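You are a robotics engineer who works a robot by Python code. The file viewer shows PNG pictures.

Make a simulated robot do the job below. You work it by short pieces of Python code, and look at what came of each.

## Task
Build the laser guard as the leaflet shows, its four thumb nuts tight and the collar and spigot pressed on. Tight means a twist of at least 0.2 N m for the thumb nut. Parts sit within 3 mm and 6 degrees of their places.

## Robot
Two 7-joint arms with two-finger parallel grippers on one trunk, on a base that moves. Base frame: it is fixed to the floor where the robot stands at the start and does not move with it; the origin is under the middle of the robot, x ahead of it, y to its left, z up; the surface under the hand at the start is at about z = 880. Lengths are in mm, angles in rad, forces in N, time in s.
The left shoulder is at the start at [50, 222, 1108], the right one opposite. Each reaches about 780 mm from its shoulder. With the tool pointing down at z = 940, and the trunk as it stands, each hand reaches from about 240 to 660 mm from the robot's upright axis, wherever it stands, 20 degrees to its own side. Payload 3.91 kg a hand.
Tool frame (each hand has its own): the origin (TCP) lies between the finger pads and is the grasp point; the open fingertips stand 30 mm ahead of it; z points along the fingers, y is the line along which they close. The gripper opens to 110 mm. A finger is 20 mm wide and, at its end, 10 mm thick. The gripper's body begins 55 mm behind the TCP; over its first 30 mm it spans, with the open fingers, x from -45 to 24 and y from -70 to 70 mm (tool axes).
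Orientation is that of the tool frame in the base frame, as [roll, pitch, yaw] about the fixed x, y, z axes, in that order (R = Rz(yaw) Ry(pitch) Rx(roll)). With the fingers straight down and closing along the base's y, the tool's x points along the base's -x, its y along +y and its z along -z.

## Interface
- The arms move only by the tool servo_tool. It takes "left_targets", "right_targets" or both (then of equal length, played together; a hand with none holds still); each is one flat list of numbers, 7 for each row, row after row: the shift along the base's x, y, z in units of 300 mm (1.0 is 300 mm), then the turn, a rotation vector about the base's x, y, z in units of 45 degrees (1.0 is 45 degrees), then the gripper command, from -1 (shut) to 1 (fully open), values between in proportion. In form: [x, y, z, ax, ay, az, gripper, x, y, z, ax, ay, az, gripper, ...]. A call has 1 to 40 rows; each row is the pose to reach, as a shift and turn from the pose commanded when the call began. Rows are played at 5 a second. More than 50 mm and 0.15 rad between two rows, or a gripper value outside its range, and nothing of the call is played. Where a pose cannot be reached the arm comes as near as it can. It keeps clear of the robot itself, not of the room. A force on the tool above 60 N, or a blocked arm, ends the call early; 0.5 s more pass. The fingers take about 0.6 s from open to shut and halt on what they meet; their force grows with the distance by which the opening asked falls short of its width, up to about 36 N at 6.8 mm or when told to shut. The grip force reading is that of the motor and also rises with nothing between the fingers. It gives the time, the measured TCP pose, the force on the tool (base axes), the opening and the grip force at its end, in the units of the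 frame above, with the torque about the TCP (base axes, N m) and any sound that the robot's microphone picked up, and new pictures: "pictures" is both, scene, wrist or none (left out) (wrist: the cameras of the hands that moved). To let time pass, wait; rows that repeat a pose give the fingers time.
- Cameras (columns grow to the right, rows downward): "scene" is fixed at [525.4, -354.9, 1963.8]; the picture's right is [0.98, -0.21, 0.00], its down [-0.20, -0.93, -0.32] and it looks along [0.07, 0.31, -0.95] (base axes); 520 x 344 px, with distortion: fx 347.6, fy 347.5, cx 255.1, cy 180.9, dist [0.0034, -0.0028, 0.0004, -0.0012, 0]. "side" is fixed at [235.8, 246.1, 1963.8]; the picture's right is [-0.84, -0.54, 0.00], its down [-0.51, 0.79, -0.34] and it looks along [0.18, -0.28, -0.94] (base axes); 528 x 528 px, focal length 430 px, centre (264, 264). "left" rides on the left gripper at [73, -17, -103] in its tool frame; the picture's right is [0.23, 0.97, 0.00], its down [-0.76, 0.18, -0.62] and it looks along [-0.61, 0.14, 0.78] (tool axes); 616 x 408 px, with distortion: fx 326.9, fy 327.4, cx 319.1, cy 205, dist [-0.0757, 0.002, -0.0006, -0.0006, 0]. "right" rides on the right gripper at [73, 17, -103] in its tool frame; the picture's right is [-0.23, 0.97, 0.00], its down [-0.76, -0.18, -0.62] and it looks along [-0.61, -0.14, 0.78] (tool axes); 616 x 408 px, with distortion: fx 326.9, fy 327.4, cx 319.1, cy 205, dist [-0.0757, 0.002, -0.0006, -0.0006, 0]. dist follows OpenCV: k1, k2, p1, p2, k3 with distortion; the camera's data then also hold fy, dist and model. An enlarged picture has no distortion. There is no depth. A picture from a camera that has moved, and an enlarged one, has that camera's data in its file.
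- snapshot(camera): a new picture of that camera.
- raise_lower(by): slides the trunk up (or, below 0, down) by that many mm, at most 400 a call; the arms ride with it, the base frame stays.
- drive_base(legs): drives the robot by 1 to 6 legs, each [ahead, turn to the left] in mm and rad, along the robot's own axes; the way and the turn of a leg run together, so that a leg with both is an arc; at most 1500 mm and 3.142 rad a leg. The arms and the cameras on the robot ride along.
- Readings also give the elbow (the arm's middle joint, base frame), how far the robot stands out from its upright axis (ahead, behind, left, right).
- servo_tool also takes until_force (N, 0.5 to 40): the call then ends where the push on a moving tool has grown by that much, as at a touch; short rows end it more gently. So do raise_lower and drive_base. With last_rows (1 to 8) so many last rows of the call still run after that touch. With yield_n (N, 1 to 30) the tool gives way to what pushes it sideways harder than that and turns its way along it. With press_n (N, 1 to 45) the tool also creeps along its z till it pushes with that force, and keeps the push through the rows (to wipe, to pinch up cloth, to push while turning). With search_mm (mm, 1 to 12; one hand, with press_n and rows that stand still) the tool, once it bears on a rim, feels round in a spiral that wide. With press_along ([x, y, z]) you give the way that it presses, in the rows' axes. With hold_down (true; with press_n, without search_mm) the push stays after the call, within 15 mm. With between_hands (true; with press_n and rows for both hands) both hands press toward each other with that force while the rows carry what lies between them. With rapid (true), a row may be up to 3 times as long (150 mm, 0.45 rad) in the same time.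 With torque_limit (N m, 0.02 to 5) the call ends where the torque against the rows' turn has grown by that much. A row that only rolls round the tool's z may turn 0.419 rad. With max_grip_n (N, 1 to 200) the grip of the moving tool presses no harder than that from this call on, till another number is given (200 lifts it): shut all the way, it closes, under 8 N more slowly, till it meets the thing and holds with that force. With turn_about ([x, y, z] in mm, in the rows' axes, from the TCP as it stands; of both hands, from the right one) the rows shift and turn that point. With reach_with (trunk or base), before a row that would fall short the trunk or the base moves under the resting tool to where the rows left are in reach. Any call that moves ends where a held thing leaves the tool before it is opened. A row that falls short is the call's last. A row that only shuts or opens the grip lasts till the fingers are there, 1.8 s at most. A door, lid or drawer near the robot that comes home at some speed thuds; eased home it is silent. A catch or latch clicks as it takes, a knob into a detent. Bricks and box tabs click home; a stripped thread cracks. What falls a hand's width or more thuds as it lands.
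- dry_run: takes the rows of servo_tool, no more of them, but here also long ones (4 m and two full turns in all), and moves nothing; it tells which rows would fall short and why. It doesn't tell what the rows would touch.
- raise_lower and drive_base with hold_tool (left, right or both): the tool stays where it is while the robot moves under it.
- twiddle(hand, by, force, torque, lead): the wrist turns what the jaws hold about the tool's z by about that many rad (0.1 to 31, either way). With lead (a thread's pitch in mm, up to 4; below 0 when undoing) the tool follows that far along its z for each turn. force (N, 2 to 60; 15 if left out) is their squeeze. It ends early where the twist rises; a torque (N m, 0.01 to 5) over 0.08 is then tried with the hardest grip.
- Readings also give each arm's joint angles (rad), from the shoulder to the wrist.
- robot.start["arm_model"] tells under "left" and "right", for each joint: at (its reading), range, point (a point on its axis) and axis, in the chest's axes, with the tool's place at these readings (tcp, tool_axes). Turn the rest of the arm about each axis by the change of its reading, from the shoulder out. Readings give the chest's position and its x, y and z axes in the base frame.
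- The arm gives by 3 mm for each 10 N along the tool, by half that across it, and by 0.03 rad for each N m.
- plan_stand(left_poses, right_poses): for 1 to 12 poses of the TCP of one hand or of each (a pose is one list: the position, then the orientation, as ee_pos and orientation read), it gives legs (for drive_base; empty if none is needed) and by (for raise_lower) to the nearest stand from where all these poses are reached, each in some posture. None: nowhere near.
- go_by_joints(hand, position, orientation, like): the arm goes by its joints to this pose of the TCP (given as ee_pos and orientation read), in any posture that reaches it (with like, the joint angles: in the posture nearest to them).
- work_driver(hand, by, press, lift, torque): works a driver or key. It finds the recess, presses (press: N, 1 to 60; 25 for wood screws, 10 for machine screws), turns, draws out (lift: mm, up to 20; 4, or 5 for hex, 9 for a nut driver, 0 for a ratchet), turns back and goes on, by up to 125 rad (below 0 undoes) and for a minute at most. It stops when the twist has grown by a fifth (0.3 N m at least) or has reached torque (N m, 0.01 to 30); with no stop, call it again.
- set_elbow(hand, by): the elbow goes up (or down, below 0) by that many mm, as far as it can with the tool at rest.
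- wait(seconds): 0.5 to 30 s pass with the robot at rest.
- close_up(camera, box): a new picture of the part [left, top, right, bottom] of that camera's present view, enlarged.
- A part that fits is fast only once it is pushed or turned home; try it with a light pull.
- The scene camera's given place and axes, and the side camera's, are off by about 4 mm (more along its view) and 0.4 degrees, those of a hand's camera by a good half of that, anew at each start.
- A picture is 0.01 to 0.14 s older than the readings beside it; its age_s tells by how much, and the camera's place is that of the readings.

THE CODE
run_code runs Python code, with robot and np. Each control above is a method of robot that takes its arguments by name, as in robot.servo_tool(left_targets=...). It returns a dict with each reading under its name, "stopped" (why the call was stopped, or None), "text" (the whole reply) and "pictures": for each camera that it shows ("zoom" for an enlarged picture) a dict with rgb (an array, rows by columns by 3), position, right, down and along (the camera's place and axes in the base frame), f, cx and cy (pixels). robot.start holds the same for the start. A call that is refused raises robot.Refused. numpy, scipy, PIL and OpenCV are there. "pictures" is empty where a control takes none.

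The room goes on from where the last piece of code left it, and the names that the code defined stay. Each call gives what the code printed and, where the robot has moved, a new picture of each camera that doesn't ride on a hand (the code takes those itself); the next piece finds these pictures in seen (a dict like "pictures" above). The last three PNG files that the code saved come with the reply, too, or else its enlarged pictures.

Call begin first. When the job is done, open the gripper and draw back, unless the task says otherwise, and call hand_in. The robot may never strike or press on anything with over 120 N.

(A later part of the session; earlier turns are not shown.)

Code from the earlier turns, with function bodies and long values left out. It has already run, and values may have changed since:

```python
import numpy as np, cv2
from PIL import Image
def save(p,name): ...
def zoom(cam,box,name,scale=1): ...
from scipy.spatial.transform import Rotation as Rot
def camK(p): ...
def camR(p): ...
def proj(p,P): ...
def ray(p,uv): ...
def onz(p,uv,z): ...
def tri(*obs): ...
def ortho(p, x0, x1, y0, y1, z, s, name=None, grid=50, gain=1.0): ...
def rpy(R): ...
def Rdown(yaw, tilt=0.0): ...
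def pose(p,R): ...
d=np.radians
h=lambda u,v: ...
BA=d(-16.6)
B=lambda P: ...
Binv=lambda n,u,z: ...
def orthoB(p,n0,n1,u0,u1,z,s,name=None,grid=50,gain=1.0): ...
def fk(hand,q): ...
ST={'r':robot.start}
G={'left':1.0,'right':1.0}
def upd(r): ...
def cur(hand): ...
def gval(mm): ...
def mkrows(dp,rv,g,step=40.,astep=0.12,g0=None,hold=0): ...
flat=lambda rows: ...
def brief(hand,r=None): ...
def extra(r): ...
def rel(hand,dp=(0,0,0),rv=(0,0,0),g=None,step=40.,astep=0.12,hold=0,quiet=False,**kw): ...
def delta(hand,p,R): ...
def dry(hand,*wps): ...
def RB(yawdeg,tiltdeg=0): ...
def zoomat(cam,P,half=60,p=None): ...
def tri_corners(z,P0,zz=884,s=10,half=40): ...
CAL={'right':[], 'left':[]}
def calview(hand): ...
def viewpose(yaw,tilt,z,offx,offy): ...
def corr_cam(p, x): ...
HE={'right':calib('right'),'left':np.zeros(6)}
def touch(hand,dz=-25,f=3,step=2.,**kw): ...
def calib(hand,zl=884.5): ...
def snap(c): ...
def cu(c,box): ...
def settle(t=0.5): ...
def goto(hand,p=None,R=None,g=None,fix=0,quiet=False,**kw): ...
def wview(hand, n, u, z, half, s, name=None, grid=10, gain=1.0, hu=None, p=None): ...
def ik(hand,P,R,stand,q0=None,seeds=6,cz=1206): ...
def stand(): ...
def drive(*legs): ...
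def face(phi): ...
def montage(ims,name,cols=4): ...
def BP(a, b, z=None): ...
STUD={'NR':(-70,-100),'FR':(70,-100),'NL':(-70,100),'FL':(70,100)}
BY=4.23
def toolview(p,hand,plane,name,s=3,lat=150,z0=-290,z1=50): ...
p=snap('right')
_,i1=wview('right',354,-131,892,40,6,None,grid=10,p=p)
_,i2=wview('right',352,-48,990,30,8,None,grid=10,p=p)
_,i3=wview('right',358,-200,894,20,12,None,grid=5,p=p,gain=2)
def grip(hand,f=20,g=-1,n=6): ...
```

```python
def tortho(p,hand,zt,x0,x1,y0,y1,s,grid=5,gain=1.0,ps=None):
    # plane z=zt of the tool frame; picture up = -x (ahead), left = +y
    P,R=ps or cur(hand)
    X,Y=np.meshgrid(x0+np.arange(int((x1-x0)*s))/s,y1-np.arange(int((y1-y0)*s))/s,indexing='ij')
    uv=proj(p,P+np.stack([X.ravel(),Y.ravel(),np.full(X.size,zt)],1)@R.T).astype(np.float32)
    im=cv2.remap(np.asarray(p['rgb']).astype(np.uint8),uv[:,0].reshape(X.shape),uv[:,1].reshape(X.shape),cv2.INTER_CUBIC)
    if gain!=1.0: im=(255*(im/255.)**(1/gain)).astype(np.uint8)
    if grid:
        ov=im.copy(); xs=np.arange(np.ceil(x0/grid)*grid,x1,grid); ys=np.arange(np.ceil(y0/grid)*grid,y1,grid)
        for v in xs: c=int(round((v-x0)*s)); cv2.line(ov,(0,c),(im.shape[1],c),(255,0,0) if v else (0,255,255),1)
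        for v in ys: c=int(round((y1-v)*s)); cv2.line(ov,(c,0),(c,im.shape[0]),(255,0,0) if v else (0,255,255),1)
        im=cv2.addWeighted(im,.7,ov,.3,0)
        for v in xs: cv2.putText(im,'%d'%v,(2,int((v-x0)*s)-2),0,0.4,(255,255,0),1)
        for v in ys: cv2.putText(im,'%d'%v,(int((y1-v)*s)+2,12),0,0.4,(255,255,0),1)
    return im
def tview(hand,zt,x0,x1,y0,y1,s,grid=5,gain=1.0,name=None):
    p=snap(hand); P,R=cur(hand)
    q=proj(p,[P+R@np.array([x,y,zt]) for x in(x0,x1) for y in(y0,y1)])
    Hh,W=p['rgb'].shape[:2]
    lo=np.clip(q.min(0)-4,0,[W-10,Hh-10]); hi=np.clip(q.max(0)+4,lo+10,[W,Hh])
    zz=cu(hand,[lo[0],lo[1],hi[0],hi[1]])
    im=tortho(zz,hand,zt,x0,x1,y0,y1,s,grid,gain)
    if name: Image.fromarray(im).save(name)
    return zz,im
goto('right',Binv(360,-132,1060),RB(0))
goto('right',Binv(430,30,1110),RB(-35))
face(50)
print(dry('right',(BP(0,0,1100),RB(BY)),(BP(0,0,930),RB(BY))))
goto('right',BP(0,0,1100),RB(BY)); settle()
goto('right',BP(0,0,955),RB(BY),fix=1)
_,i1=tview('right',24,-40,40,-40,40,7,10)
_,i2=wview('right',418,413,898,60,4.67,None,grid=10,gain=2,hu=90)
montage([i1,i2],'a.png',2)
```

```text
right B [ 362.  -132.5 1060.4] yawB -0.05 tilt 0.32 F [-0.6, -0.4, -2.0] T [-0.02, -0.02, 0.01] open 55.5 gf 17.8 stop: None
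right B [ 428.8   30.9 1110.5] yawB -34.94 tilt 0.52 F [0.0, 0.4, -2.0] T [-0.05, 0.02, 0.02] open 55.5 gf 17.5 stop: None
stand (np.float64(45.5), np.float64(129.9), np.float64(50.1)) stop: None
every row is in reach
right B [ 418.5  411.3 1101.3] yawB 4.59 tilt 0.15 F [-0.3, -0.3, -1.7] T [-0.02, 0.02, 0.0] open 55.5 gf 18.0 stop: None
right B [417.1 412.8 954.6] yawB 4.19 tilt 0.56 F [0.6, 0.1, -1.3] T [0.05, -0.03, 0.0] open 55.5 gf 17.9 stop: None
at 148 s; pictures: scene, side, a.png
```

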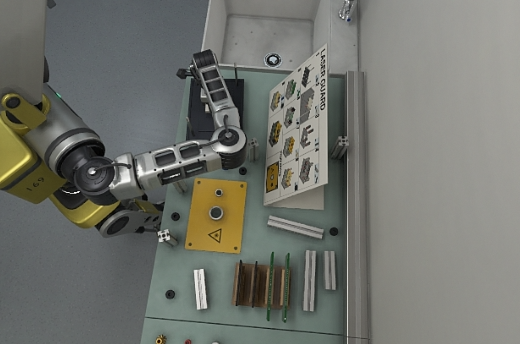

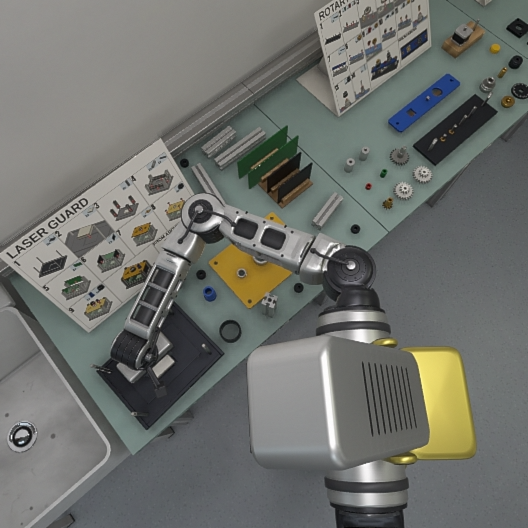

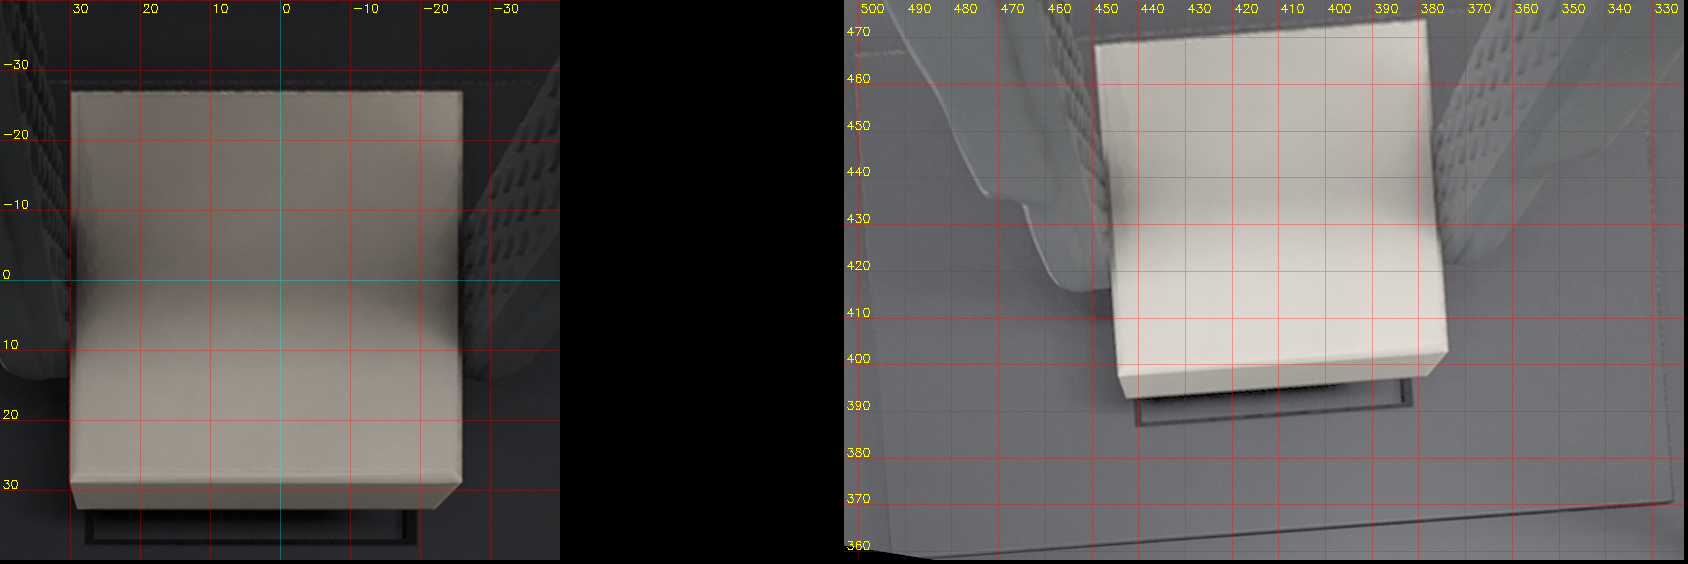

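```python
goto('right',BP(1.0,-2.0,939),RB(BY),step=10); settle()
_,i2=wview('right',400,413,898,25,8,None,grid=10,gain=2,hu=40)
brief('right')
touch('right',-12,f=4,step=1.5)
_,i3=wview('right',400,413,898,25,8,None,grid=10,gain=2,hu=40)
montage([i2,i3],'a.png',2)
```

```text
right B [420.6 410.4 938.8] yawB 4.13 tilt 0.33 F [0.2, 0.5, -1.3] T [-0.01, -0.01, 0.03] open 55.5 gf 17.9 stop: None
right B [420.5 410.2 938.8] yawB 4.02 tilt 0.33 F [0.6, -0.8, -1.1] T [0.0, 0.01, -0.03] open 55.5 gf 18.3 stop: None
   >> stopped in row 8 (right hand): the force on the tool changed by as much as was asked; the commanded pose now lies on the row's line, as far along as the tool got
right B [419.3 412.2 930.6] yawB 4.13 tilt 0.33 F [0.5, -0.8, 0.4] T [-0.03, -0.07, 0.0] open 55.5 gf 17.5 stop: None
  mean F [0.04, -0.42, 0.24]
at 152 s; pictures: scene, side, a.png
```

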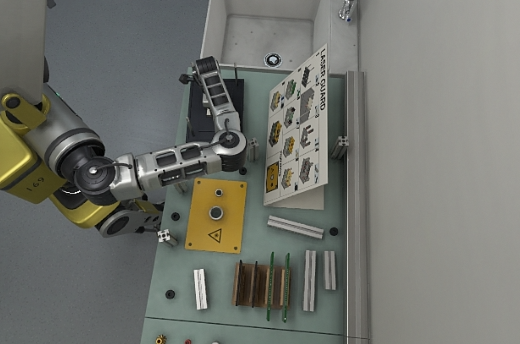

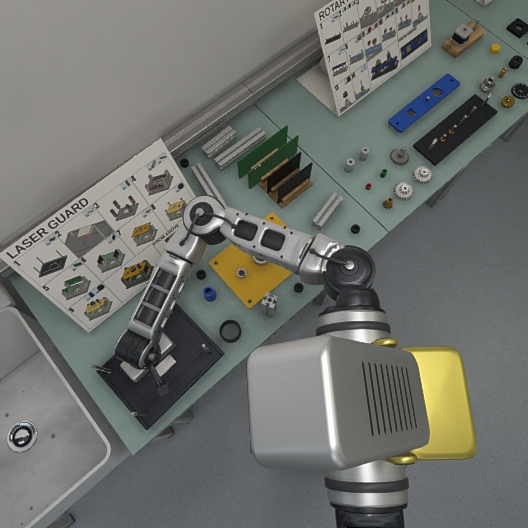

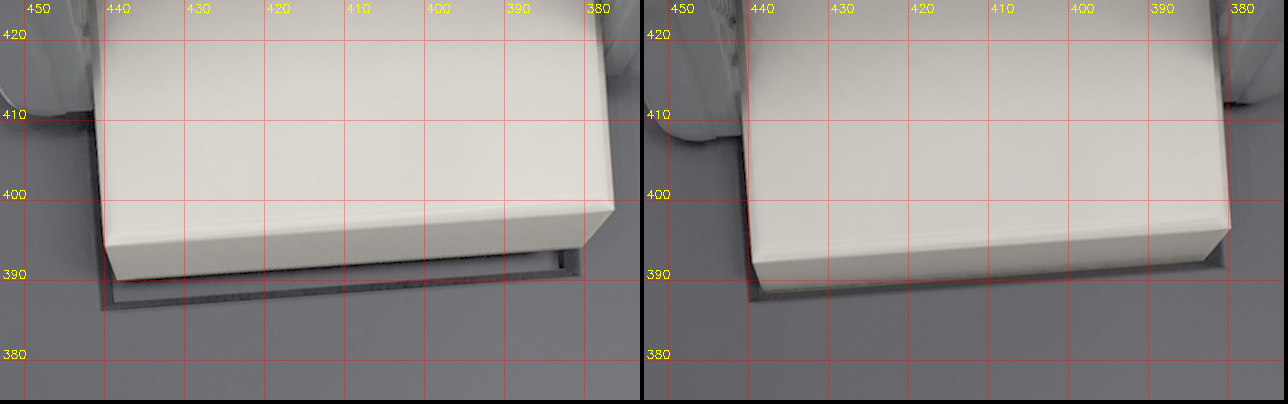

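```python
rel('right',g=gval(70),hold=3,quiet=True)
rel('right',(0,0,120)); settle()
_,i1=wview('right',418,413,898,45,6,None,grid=10,gain=1.5)
rel('right',g=gval(20),hold=5,quiet=True); settle(); brief('right')
_,i2=tview('right',30,-20,25,-30,30,12,5,gain=2.2)
montage([i1,i2],'a.png',2)
```

```text
right B [ 418.3  411.8 1051.5] yawB 4.08 tilt 0.55 F [-0.2, 0.0, 0.6] T [0.0, -0.01, 0.03] open 69.8 gf 0.0 stop: None
right B [ 418.1  411.8 1051.6] yawB 4.08 tilt 0.55 F [0.0, -0.1, -0.6] T [0.01, 0.01, 0.0] open 19.7 gf 0.0 stop: None
at 158 s; pictures: scene, side, a.png
```

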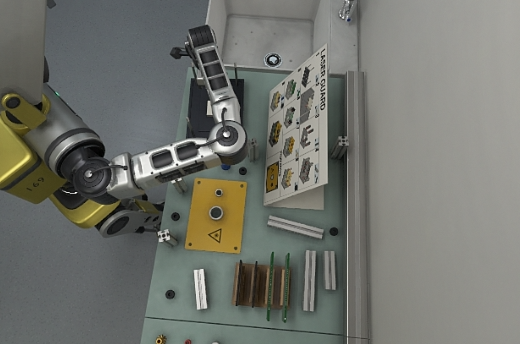

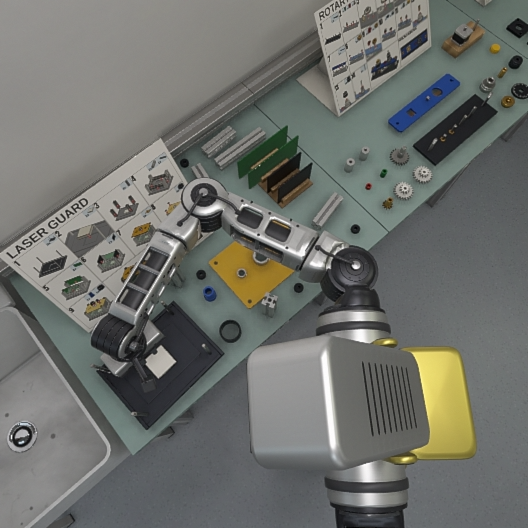

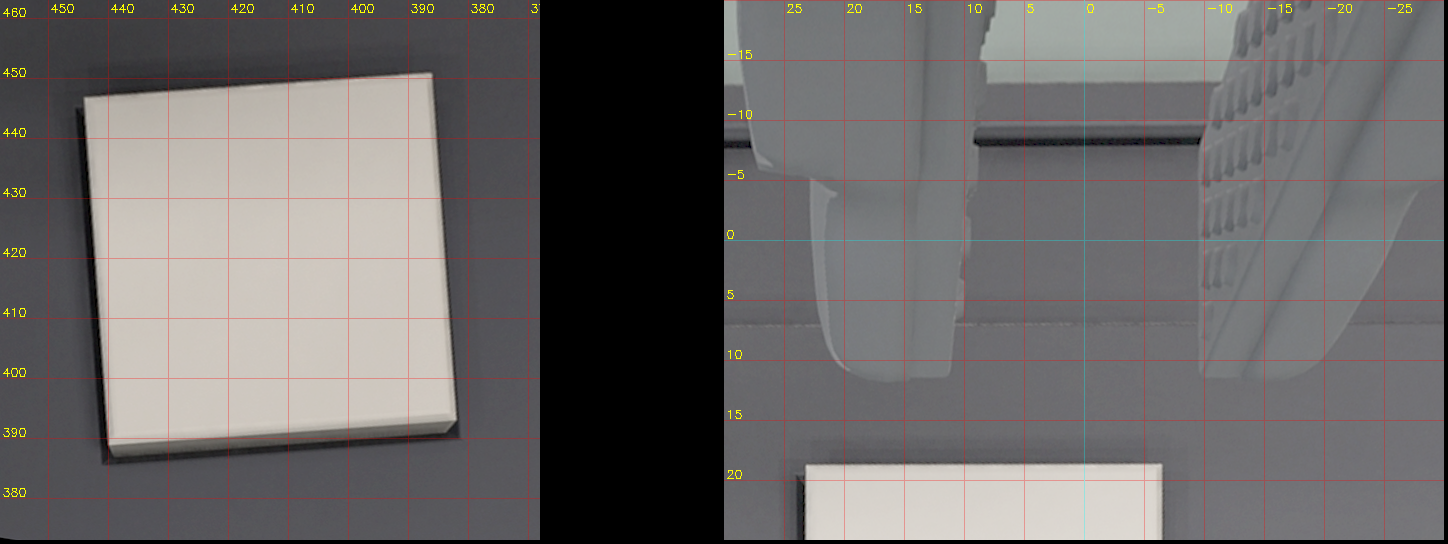

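```python
FO=np.array([1.3,0.8,0])
rel('right',(0,0,30),g=gval(55),quiet=True)
goto('right',Binv(560,258,1070),RB(15)); settle(); brief('right')
def fit_post(hand,n,u,z=990,name=None):
    zz,im=wview(hand,n,u,z,32,10,None,grid=0)
    g=im.astype(float); s=10
    Image.fromarray(im).save('/tmp/post.png')
    return zz,im
zz,im=wview('right',562,258,990,32,10,'a.png',grid=5)
```

```text
right B [ 562.4  258.  1070.7] yawB 14.96 tilt 0.07 F [0.2, -0.1, 1.1] T [0.03, -0.01, 0.01] open 54.8 gf 0.0 stop: None
right B [ 562.   258.4 1070.8] yawB 14.79 tilt 0.03 F [0.3, -0.8, 0.0] T [0.02, 0.0, 0.0] open 54.8 gf 0.1 stop: None
at 161 s; pictures: scene, side, a.png
```

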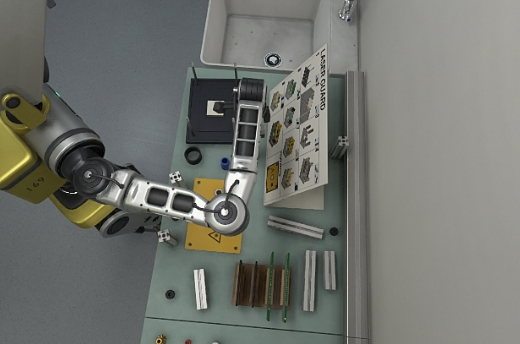

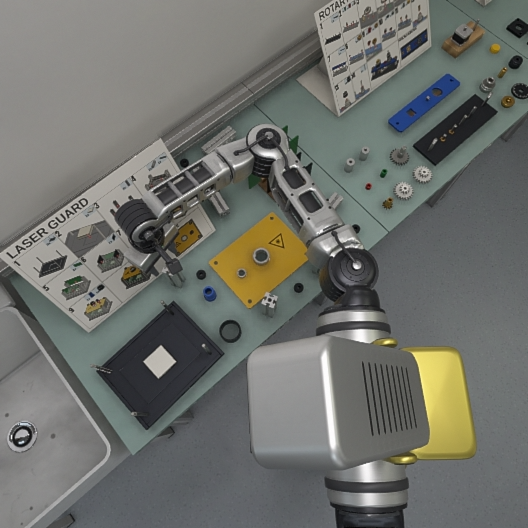

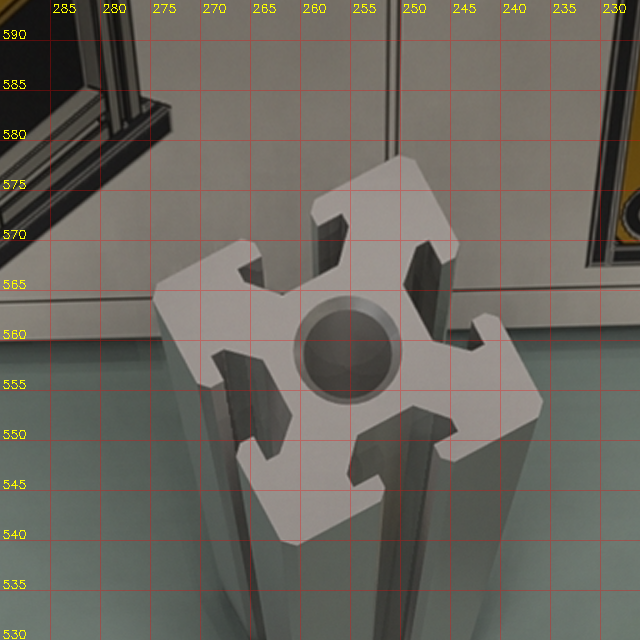

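```python
def at(n,u,z,yaw,off=None,tilt=0):
    R=RB(yaw,tilt); return Binv(n,u,z)-R@(FO if off is None else np.array(off,float)),R
goto('right',*at(559,255.3,1040,28.1),fix=1)
goto('right',*at(559,255.3,980,28.1),until_force=4,step=5,fix=0); settle(); brief('right')
grip('right',30)
zg=cur('right')[0][2]
rel('right',(0,0,20),step=8); 
rel('right',(0,0,140)); settle()
def postview(zg,name='a.png'):
    _,i1=tview('right',zg-990,-25,25,-25,25,10,5)
    _,i2=tview('right',zg-880,-10,40,-25,25,10,5)
    montage([i1,i2,snap('right')['rgb']],name,3)
postview(zg)
```

```text
right B [ 560.6  255.9 1041.5] yawB 28.09 tilt 0.03 F [0.2, 0.5, 0.0] T [0.05, 0.01, -0.03] open 54.8 gf 0.0 stop: None
right B [558.6 253.6 977.5] yawB 28.09 tilt 0.03 F [-0.5, -1.2, 0.6] T [0.01, 0.0, 0.02] open 54.8 gf 0.1 stop: None
right B [558.7 253.6 978. ] yawB 28.09 tilt 0.03 F [-0.8, 0.5, 0.0] T [0.02, 0.02, 0.01] open 54.8 gf 0.0 stop: None
right B [558.8 253.4 978. ] yawB 28.09 tilt 0.03 F [-0.3, -0.2, 0.4] T [0.0, 0.01, 0.02] open 29.8 gf 29.4 stop: None
right B [559.7 254.6 998.7] yawB 28.09 tilt 0.03 F [0.6, 0.2, -1.2] T [-0.01, 0.01, -0.01] open 29.8 gf 29.6 stop: None
right B [ 560.   254.3 1139.4] yawB 28.09 tilt 0.03 F [0.0, -0.9, -2.7] T [0.01, -0.02, -0.02] open 29.8 gf 29.4 stop: None
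at 173 s; pictures: scene, side, a.png
```

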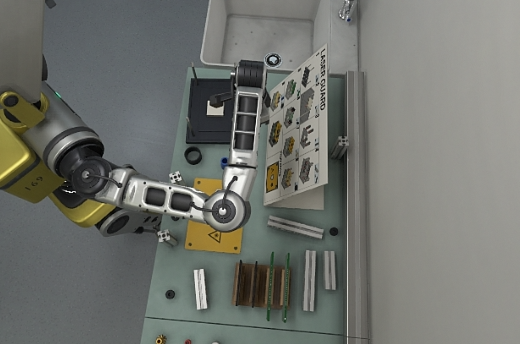

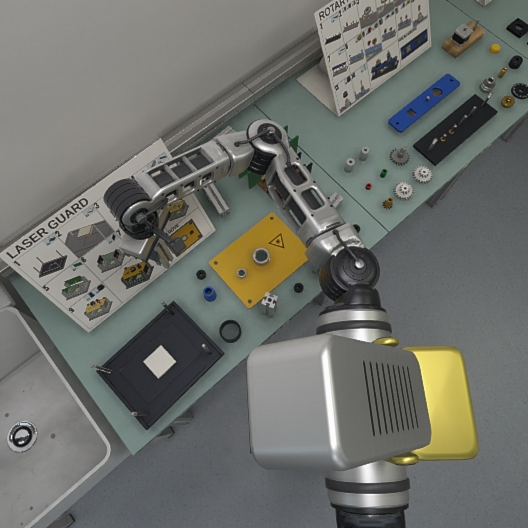

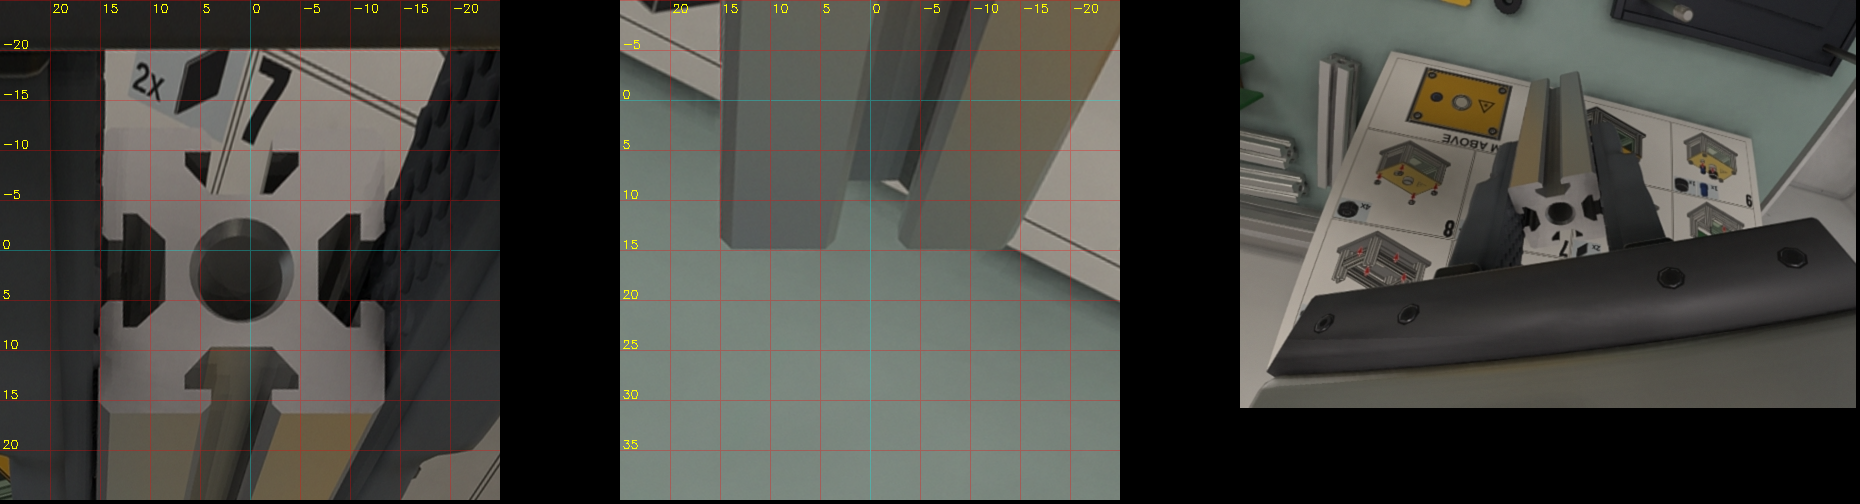

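```python
def postview(zg,name='a.png',extra_=[]):
    _,i1=tview('right',zg-986,-20,20,-20,20,10,5)
    _,i2=tview('right',zg-880,-10,30,-20,20,10,5)
    montage([i1,i2]+extra_,name,4)
P,R=at(*BP(*STUD['FL']),zg-880+1017+70,BY,off=(-0.1,0,0))
print(dry('right',(P,R),(P-[0,0,190],R)))
goto('right',P,R,fix=1)
q=BP(*STUD['FL']); print(q)
_,i3=wview('right',round(q[0]),round(q[1]),1016.7,12,16,None,grid=5)
postview(zg,extra_=[i3])
```

```text
every row is in reach
right B [ 480.5  516.5 1185.6] yawB 4.19 tilt 0.12 F [-0.1, 1.4, -2.0] T [0.0, 0.01, -0.03] open 29.8 gf 29.4 stop: None
[481.03328155 518.04082589]
at 176 s; pictures: scene, side, a.png
```

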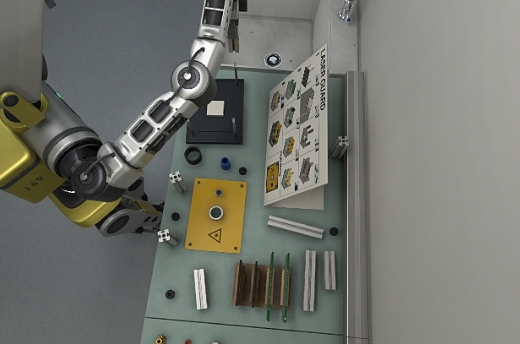

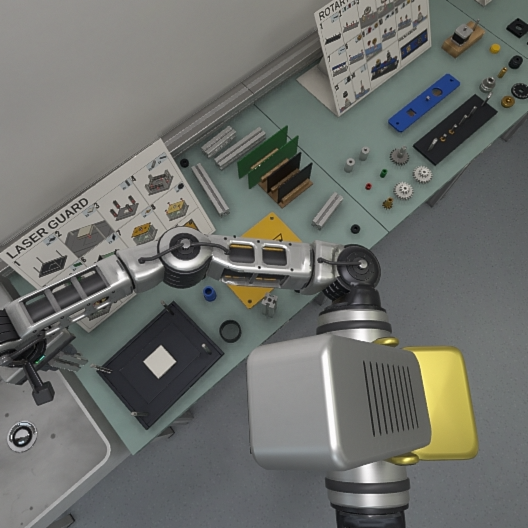

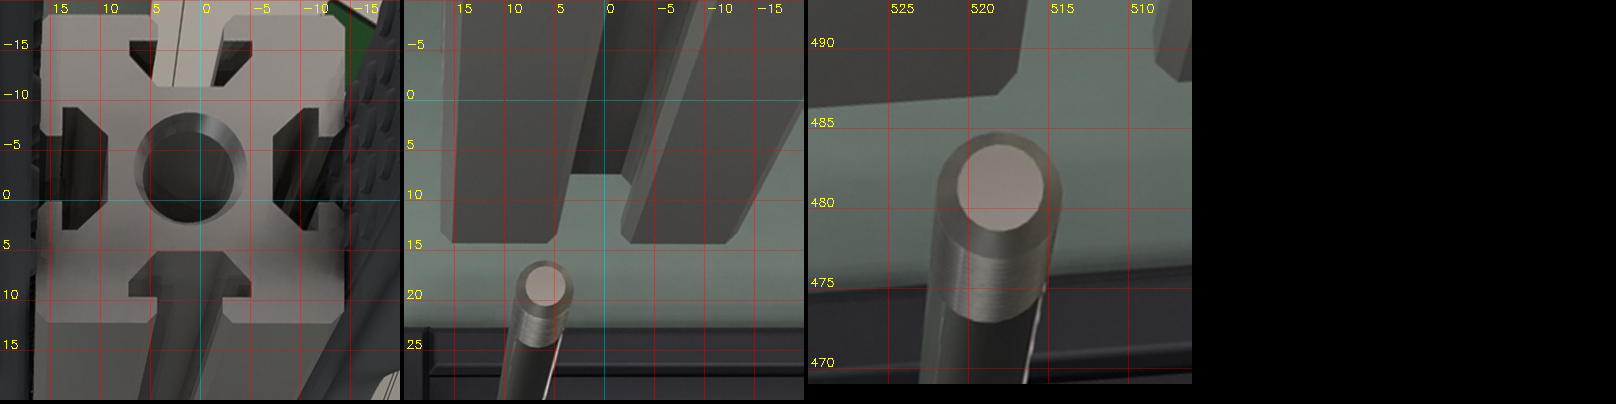

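```python
for i in range(3):
    r=robot.snapshot(camera='right'); p=r['pictures']['right']; P,R=cur('right')
    if i==0: print([k for k in r.keys()])
    print((R.T@(p['position']-P)).round(2),B(P),B(p['position']))
    z=robot.close_up(camera='right',box=[200,100,400,250])['pictures']['zoom']; print('   zoom',B(z['position']))
    settle()
C=np.array([ps[1].T@(z['position']-ps[0]) for z,_,ps in CAL['right']]); print(C.mean(0).round(2),C.std(0).round(2)); print(C[:8].round(1))
RC=np.array([camR(z)@ps[1] for z,_,ps in CAL['right']]); print(RC.mean(0).round(4),RC.std(0).max())
```

```text
['stopped', 'text', 'taken', 'pictures']
[  73.53   18.63 -103.86] [ 480.5  516.5 1185.6] [ 405.6  529.7 1289.3]
   zoom [ 405.6  529.7 1289.3]
[  73.63   18.61 -103.86] [ 480.6  516.5 1185.5] [ 405.6  529.7 1289.2]
   zoom [ 405.6  529.7 1289.2]
[  73.65   18.7  -103.86] [ 480.6  516.5 1185.5] [ 405.5  529.8 1289.2]
   zoom [ 405.5  529.8 1289.2]
[  73.14   16.86 -103.64] [1.22 1.19 0.92]
[[  73.1   17.9 -102.3]
 [  73.2   18.1 -101.7]
 [  73.4   17.3 -103.3]
 [  74.    18.3 -103.7]
 [  71.7   15.6 -104.2]
 [  72.8   16.4 -104.6]
 [  70.9   15.6 -104.5]
 [  71.4   17.1 -104.5]]
[[-2.272e-01  9.739e-01  1.000e-04]
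 [-7.616e-01 -1.776e-01 -6.233e-01]
 [-6.070e-01 -1.417e-01  7.820e-01]] 0.001715404686370929
at 178 s; pictures: scene, side, 359_zoom.png, 362_zoom.png, 365_zoom.png
```

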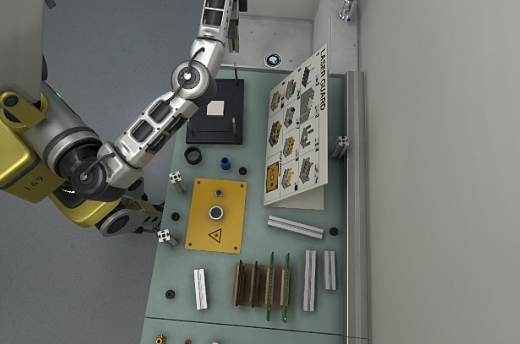

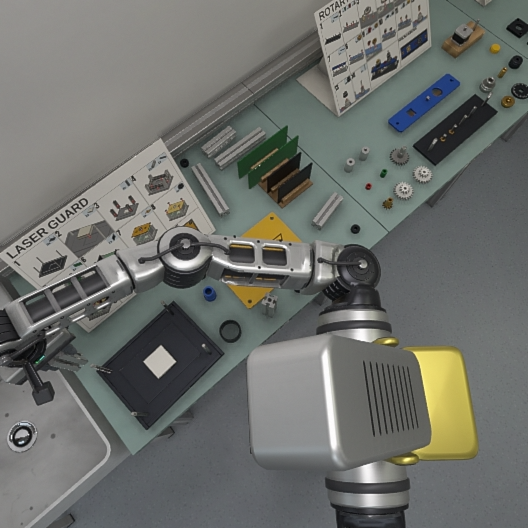

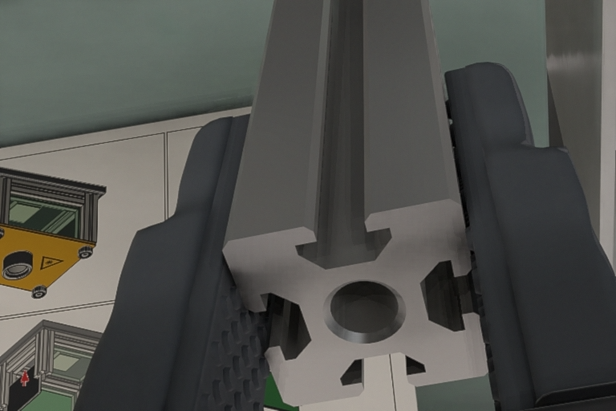

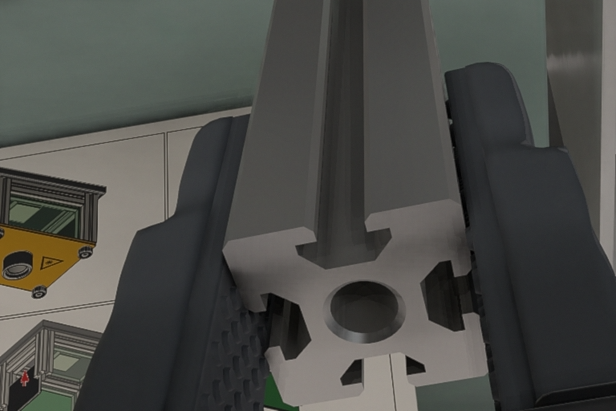

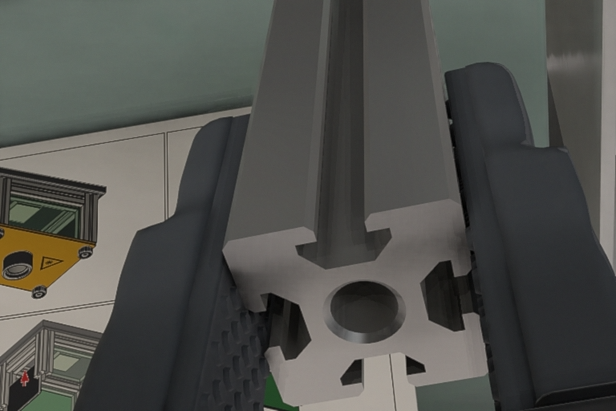

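```python
C0={'right':np.array([73.1,16.9,-103.5]),'left':np.array([73.1,-16.9,-103.5])}
u_,_,vt_=np.linalg.svd(RC.mean(0)); RC0={'right':u_@vt_}
M=np.diag([1,-1,1.]); RC0['left']=np.diag([-1,1,1.])@RC0['right']@M
def campose(hand,p=None):
    p=p or robot.snapshot(camera=hand)['pictures'][hand]
    u_,_,vt_=np.linalg.svd(camR(p)); R=(u_@vt_).T@RC0[hand]
    return np.asarray(p['position'])-R@C0[hand],R
def stud_center(hand,n,u,z=1016.7):
    zz,im=wview(hand,n,u,z,8,16,None,grid=0)
    g=cv2.GaussianBlur(im.astype(np.float32),(0,0),1.0)
    gx=cv2.Sobel(g,cv2.CV_32F,1,0); gy=cv2.Sobel(g,cv2.CV_32F,0,1); mag=np.sqrt((gx**2+gy**2).sum(2)); mag=np.minimum(mag,40)
    rr=2.68*16; k=np.zeros((101,101),np.float32); Y,X=np.mgrid[-50:51,-50:51]; D=np.hypot(X,Y)
    k=np.exp(-(D-rr)**2/4).astype(np.float32); k/=k.sum(); ki=(D<rr-5).astype(np.float32); k-=ki/ki.sum()
    sc=cv2.filter2D(mag,-1,k); y,x=np.unravel_index(sc.argmax(),sc.shape)
    return np.array([n+8-y/16,u+8-x/16]),zz,im
cmd=np.zeros(3); rng=np.random.default_rng(1)
for i in range(8):
    dp=np.array([rng.uniform(-3,3),rng.uniform(-3,3),rng.uniform(0,2)]); cmd+=dp
    rel('right',dp,quiet=True); settle(1.0)
    Pc,Rc=campose('right'); P,R=cur('right'); sc,_,_=stud_center('right',481,518)
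    print('read-cmd',B(P-cmd),'cam-cmd',B(Pc-cmd),'stud',sc.round(2),'yaw',np.degrees(rpy(R)).round(2),np.degrees(rpy(Rc)).round(2))
Image.new('RGB',(8,8)).save('a.png')
```

```text
read-cmd [ 482.4  516.5 1185.8] cam-cmd [ 481.2  518.8 1185.1] stud [481.44 518.94] yaw [-1.7997e+02  1.1000e-01  1.6759e+02] [1.7992e+02 6.0000e-02 1.6763e+02]
read-cmd [ 480.6  517.5 1185. ] cam-cmd [ 479.8  516.7 1185.2] stud [481.19 517.  ] yaw [-1.7997e+02  1.1000e-01  1.6759e+02] [1.7999e+02 1.3000e-01 1.6762e+02]
read-cmd [ 481.1  517.3 1185.2] cam-cmd [ 481.7  518.2 1184.7] stud [482.12 518.12] yaw [-1.7997e+02  1.1000e-01  1.6759e+02] [1.7997e+02 1.5000e-01 1.6762e+02]
read-cmd [ 482.2  517.4 1184.5] cam-cmd [ 479.3  516.9 1184.5] stud [479.56 517.06] yaw [-1.7997e+02  1.1000e-01  1.6759e+02] [1.7998e+02 5.0000e-02 1.6766e+02]
read-cmd [ 481.9  518.2 1186.1] cam-cmd [ 480.1  518.6 1185.7] stud [480.38 518.5 ] yaw [-1.7997e+02  1.1000e-01  1.6759e+02] [1.7999e+02 1.4000e-01 1.6759e+02]
read-cmd [ 481.8  518.6 1184.5] cam-cmd [ 480.2  518.7 1185.8] stud [480.94 518.25] yaw [-1.7997e+02  1.1000e-01  1.6759e+02] [-1.7995e+02  1.5000e-01  1.6758e+02]
read-cmd [ 482.2  517.7 1184.8] cam-cmd [ 482.2  518.8 1184.6] stud [482.31 518.62] yaw [-1.7997e+02  1.1000e-01  1.6759e+02] [-179.98    0.23  167.59]
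read-cmd [ 482.7  517.2 1183.8] cam-cmd [ 481.4  519.5 1184.3] stud [481.88 519.12] yaw [-1.7997e+02  1.1000e-01  1.6759e+02] [179.93   0.18 167.63]
at 190 s; pictures: scene, side, a.png
```

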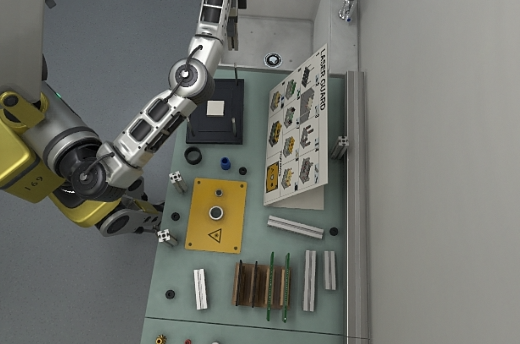

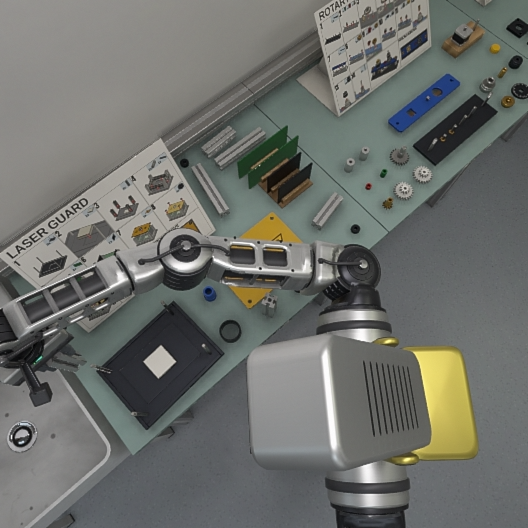

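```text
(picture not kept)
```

```python
C0={'right':np.array([73.1,16.9,-103.3]),'left':np.array([73.1,-16.9,-103.3])}
EST={}
def reading(hand):
    r=ST['r']; return np.array(r[hand+'_ee_pos'],float), Rot.from_euler('xyz',r[hand+'_orientation']).as_matrix()
def est_reset(hand):
    EST[hand]={'P':reading(hand)[0],'var':100.,'fresh':True}
def est_update(hand):
    e=EST[hand]
    if not e['fresh']: return
    m=(reading(hand)[0]+campose(hand)[0])/2; rv=0.33
    inn=m-e['P']
    if np.linalg.norm(inn)>3.5*np.sqrt(e['var']+rv)+0.5: e['var']+=inn@inn
    k=e['var']/(e['var']+rv); e['P']=e['P']+k*inn; e['var']*=1-k; e['fresh']=False
def cur(hand): return EST[hand]['P'].copy(),reading(hand)[1]
def settle(t=0.5):
    r=upd(robot.wait(seconds=t))
    for hnd in EST: est_update(hnd)
    return r
def rel(hand,dp=(0,0,0),rv=(0,0,0),g=None,step=40.,astep=0.12,hold=0,quiet=False,**kw):
    if g is not None: G[hand]=g
    dp=np.array(dp,float); rv=np.array(rv,float)
    n=int(max(1,np.ceil(np.linalg.norm(dp)/step),np.ceil(np.linalg.norm(rv)/astep)))
    k=int(np.ceil((n+hold)/40.)); bad=False
    for j in range(k):
        r=upd(robot.servo_tool(**{hand+'_targets':flat(mkrows(dp/k,rv/k,G[hand],step,astep,hold=hold if j==k-1 else 0)[:40])},**kw))
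        extra(r)
        if r['stopped'] or 'stopped in row' in r['text'] or 'out of reach' in r['text']: bad=True; break
    e=EST[hand]
    if bad or 'press_n' in kw or 'yield_n' in kw or 'turn_about' in kw: est_reset(hand)
    else:
        e['P']=e['P']+dp; e['var']+=min(1.0,(0.003*np.linalg.norm(dp))**2+(0.4*np.linalg.norm(rv))**2)+0.003
        if np.linalg.norm(dp)>1.5 or np.linalg.norm(rv)>0.02: e['fresh']=True
    r['bad']=bad
    if not quiet: brief(hand)
    return r
def brief(hand,r=None):
    r=r or ST['r']; p,R=cur(hand)
    yaw=np.degrees(np.arctan2(-R[1,0],-R[0,0])-BA); tilt=np.degrees(np.arccos(min(1,-R[2,2])))
    print(hand,'B',B(p),'read',B(reading(hand)[0]),'yaw %.2f tilt %.2f'%(yaw,tilt),'F',r.get(hand+'_mean force',r[hand+'_ft_force']),'T',r[hand+'_ft_torque'],'open',r[hand+'_opening'],'gf',r[hand+'_gripper_force'],r.get('stopped') or '')
def goto(hand,p=None,R=None,g=None,fix=0,quiet=False,**kw):
    dp,rv=delta(hand,p,R)
    r=rel(hand,dp,rv,g,quiet=True,**kw); settle()
    for i in range(fix):
        if r['bad']: break
        dp,rv=delta(hand,p,R)
        if np.linalg.norm(dp)<0.25 and np.linalg.norm(rv)<0.002: break
        if np.linalg.norm(dp)>8 or np.linalg.norm(rv)>0.06: print('large residual',dp,rv); break
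        r=rel(hand,dp,rv,None,quiet=True,hold=1); settle()
    if not quiet: brief(hand)
    return r
def refine(hand,k=2):
    for i in range(k):
        rel(hand,(0,0,4),quiet=True); settle(); rel(hand,(0,0,-4),quiet=True); settle()
def fixcam(c,p):
    if c not in EST: return p
    P,R=cur(c); q=dict(p); q['position']=P+R@C0[c]; q['right'],q['down'],q['along']=RC0[c]@R.T
    return corr_cam(q,HE[c])
def snap(c): return fixcam(c,robot.snapshot(camera=c)['pictures'][c])
def cu(c,box): return fixcam(c,robot.close_up(camera=c,box=[float(b) for b in box])['pictures']['zoom'])
def drive(*legs):
    r=upd(robot.drive_base(legs=[[float(a),float(d(b))] for a,b in legs])); extra(r)
    for hnd in EST: est_reset(hnd)
    settle(); print('stand',np.array(stand()),'stop:',r['stopped']); return r
def touch(hand,dz=-25,f=3,step=2.,**kw):
    r=rel(hand,(0,0,dz),step=step,until_force=f,quiet=True,**kw); settle(); brief(hand); return r
est_reset('right'); est_reset('left'); settle(); refine('right',3); brief('right')
sc,_,i3=stud_center('right',481,518); print('stud',sc)
postview(zg,extra_=[i3])
```

```text
right B [ 478.8  518.3 1193.2] read [ 478.   517.7 1194. ] yaw 4.19 tilt 0.12 F [-0.37, -0.53, -1.75] T [0.02, -0.02, -0.02] open 29.8 gf 30.0 
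stud [481.5625 517.8125]
at 197 s; pictures: scene, side, a.png
```

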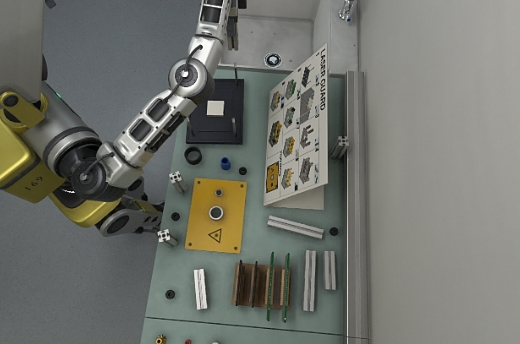

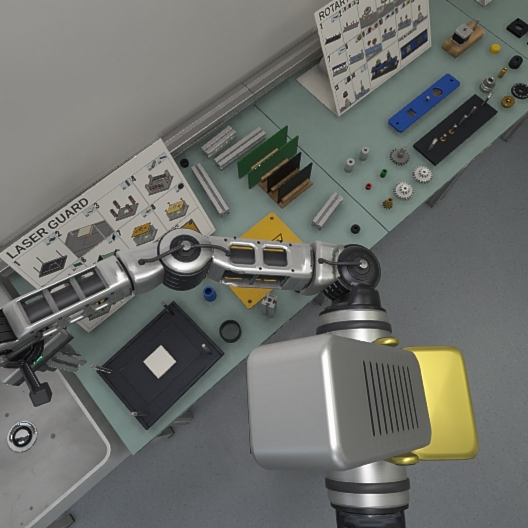

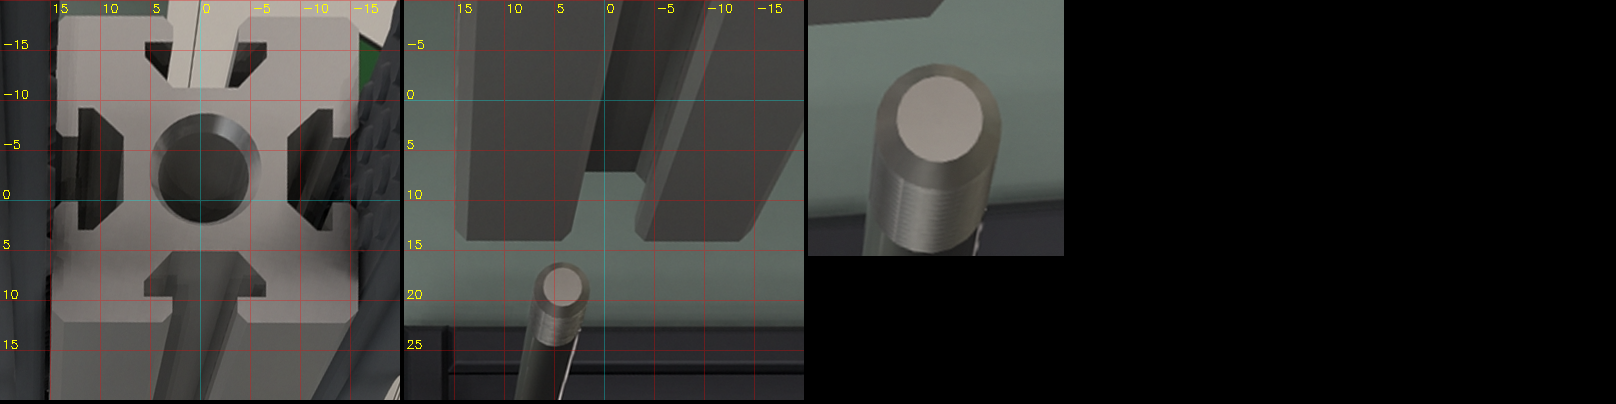

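```python
FO=np.array([0.,0,0])
def post_over(k,off,L=99.8,sc=None):
    q=BP(*STUD[k]) if sc is None else sc
    R=RB(BY); return Binv(q[0],q[1],1022)-R@np.array([off[0],off[1],L]),R
goto('right',*post_over('FL',(-1.5,-0.1),sc=(481.4,517.9)),step=20,fix=1)
r=rel('right',(0,0,-20),step=2,until_force=3,quiet=True); settle(); brief('right')
_,i2=tview('right',99.8,-10,40,-25,25,8,5)
montage([i2,snap('right')['rgb']],'a.png',2)
```

```text
right B [ 479.9  517.9 1121.8] read [ 479.2  517.5 1122.4] yaw 4.30 tilt 0.29 F [0.28, 0.28, -1.95] T [0.01, 0.01, 0.01] open 29.8 gf 30.1 
right B [ 480.   517.8 1101.7] read [ 480.3  516.7 1101.5] yaw 4.30 tilt 0.29 F [-0.03, 0.07, -1.17] T [-0.03, 0.01, 0.02] open 29.8 gf 29.3
at 202 s; pictures: scene, side, a.png
```

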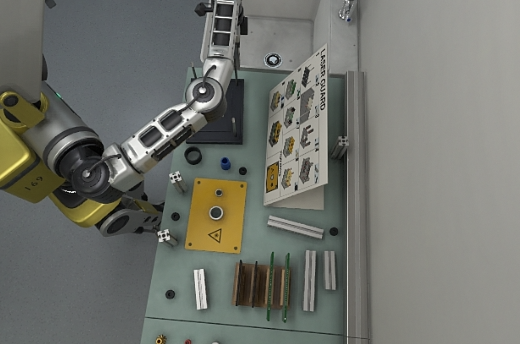

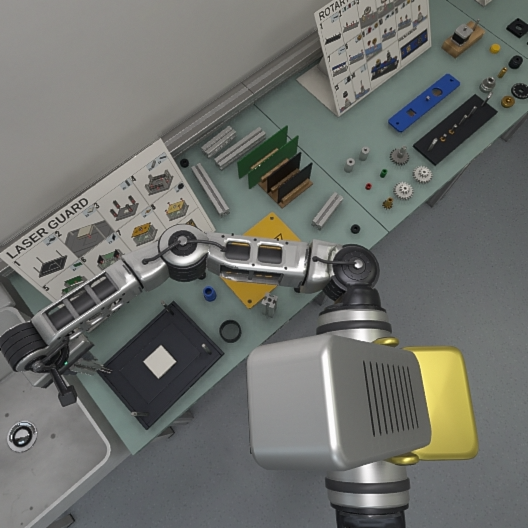

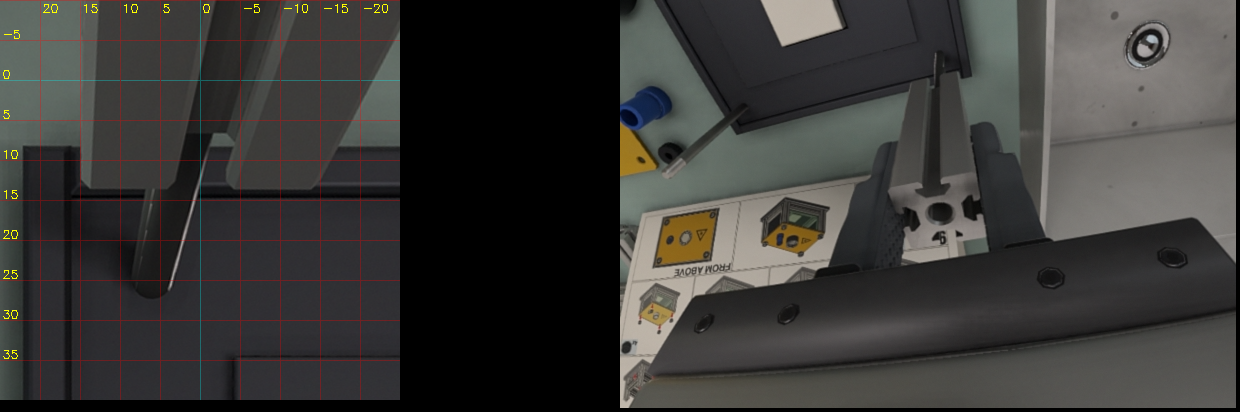

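```python
r=rel('right',(0,0,-90),step=5,until_force=4,quiet=True); settle(); brief('right')
if not r['bad']: r=touch('right',-24,f=5,step=2)
_,i2=wview('right',470,510,897,30,8,None,grid=10,gain=2)
montage([i2,snap('right')['rgb']],'a.png',2)
```

```text
right B [ 479.7  517.5 1011.3] read [ 479.9  516.7 1011.2] yaw 4.30 tilt 0.18 F [0.84, 0.37, -2.15] T [0.01, -0.02, 0.01] open 29.8 gf 29.5 
   >> stopped in row 12 (right hand): the force on the tool changed by as much as was asked; the commanded pose now lies on the row's line, as far along as the tool got
right B [479.7 516.5 993.6] read [479.6 516.1 994.1] yaw 4.30 tilt 0.18 F [0.34, 0.04, 0.42] T [0.05, -0.03, 0.02] open 29.8 gf 29.2
at 210 s; pictures: scene, side, a.png
```

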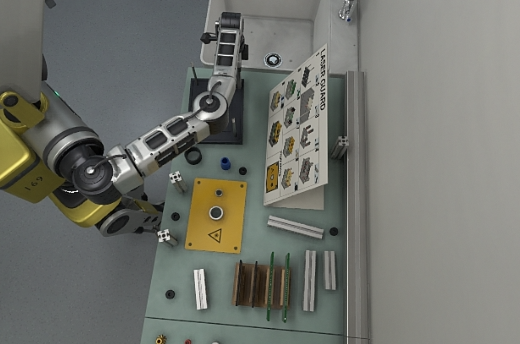

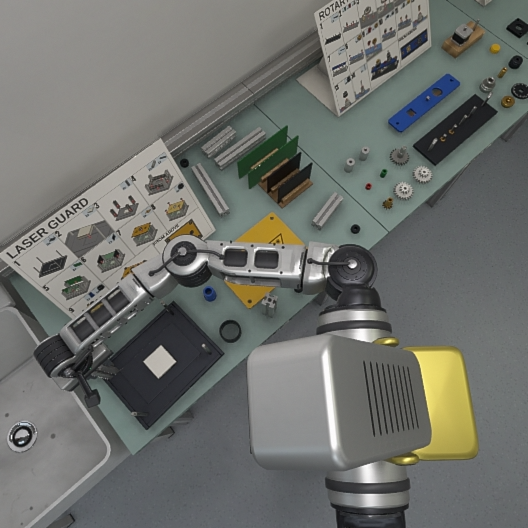

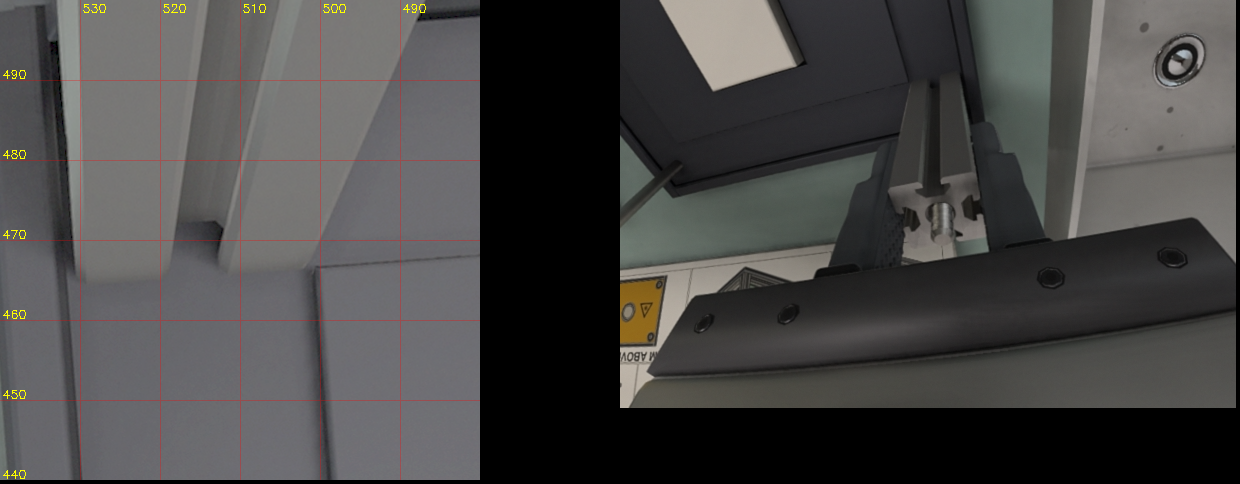

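```python
rel('right',g=gval(50),hold=3,quiet=True)
rel('right',(0,0,100),quiet=True); settle()
print(dry('right',(Binv(330,250,1120),RB(-150))))
goto('right',Binv(420,330,1130),RB(-70))
goto('right',Binv(330,250,1120),RB(-150))
ph=snap('right'); save(ph,'a.png')
ps=zoom('scene',[20,130,200,280],'b.png',2)
```

```text
every row is in reach
right B [ 420.5  329.2 1130.3] read [ 420.8  328.8 1130.2] yaw -70.01 tilt 0.18 F [0.4, 0.26, 0.41] T [-0.01, -0.04, 0.02] open 49.8 gf 0.1 
right B [ 329.3  250.2 1120.1] read [ 329.5  250.1 1120.8] yaw -149.88 tilt 0.43 F [0.06, -0.02, -0.6] T [0.03, 0.03, -0.01] open 49.8 gf 0.1
at 220 s; pictures: scene, side, a.png, b.png
```

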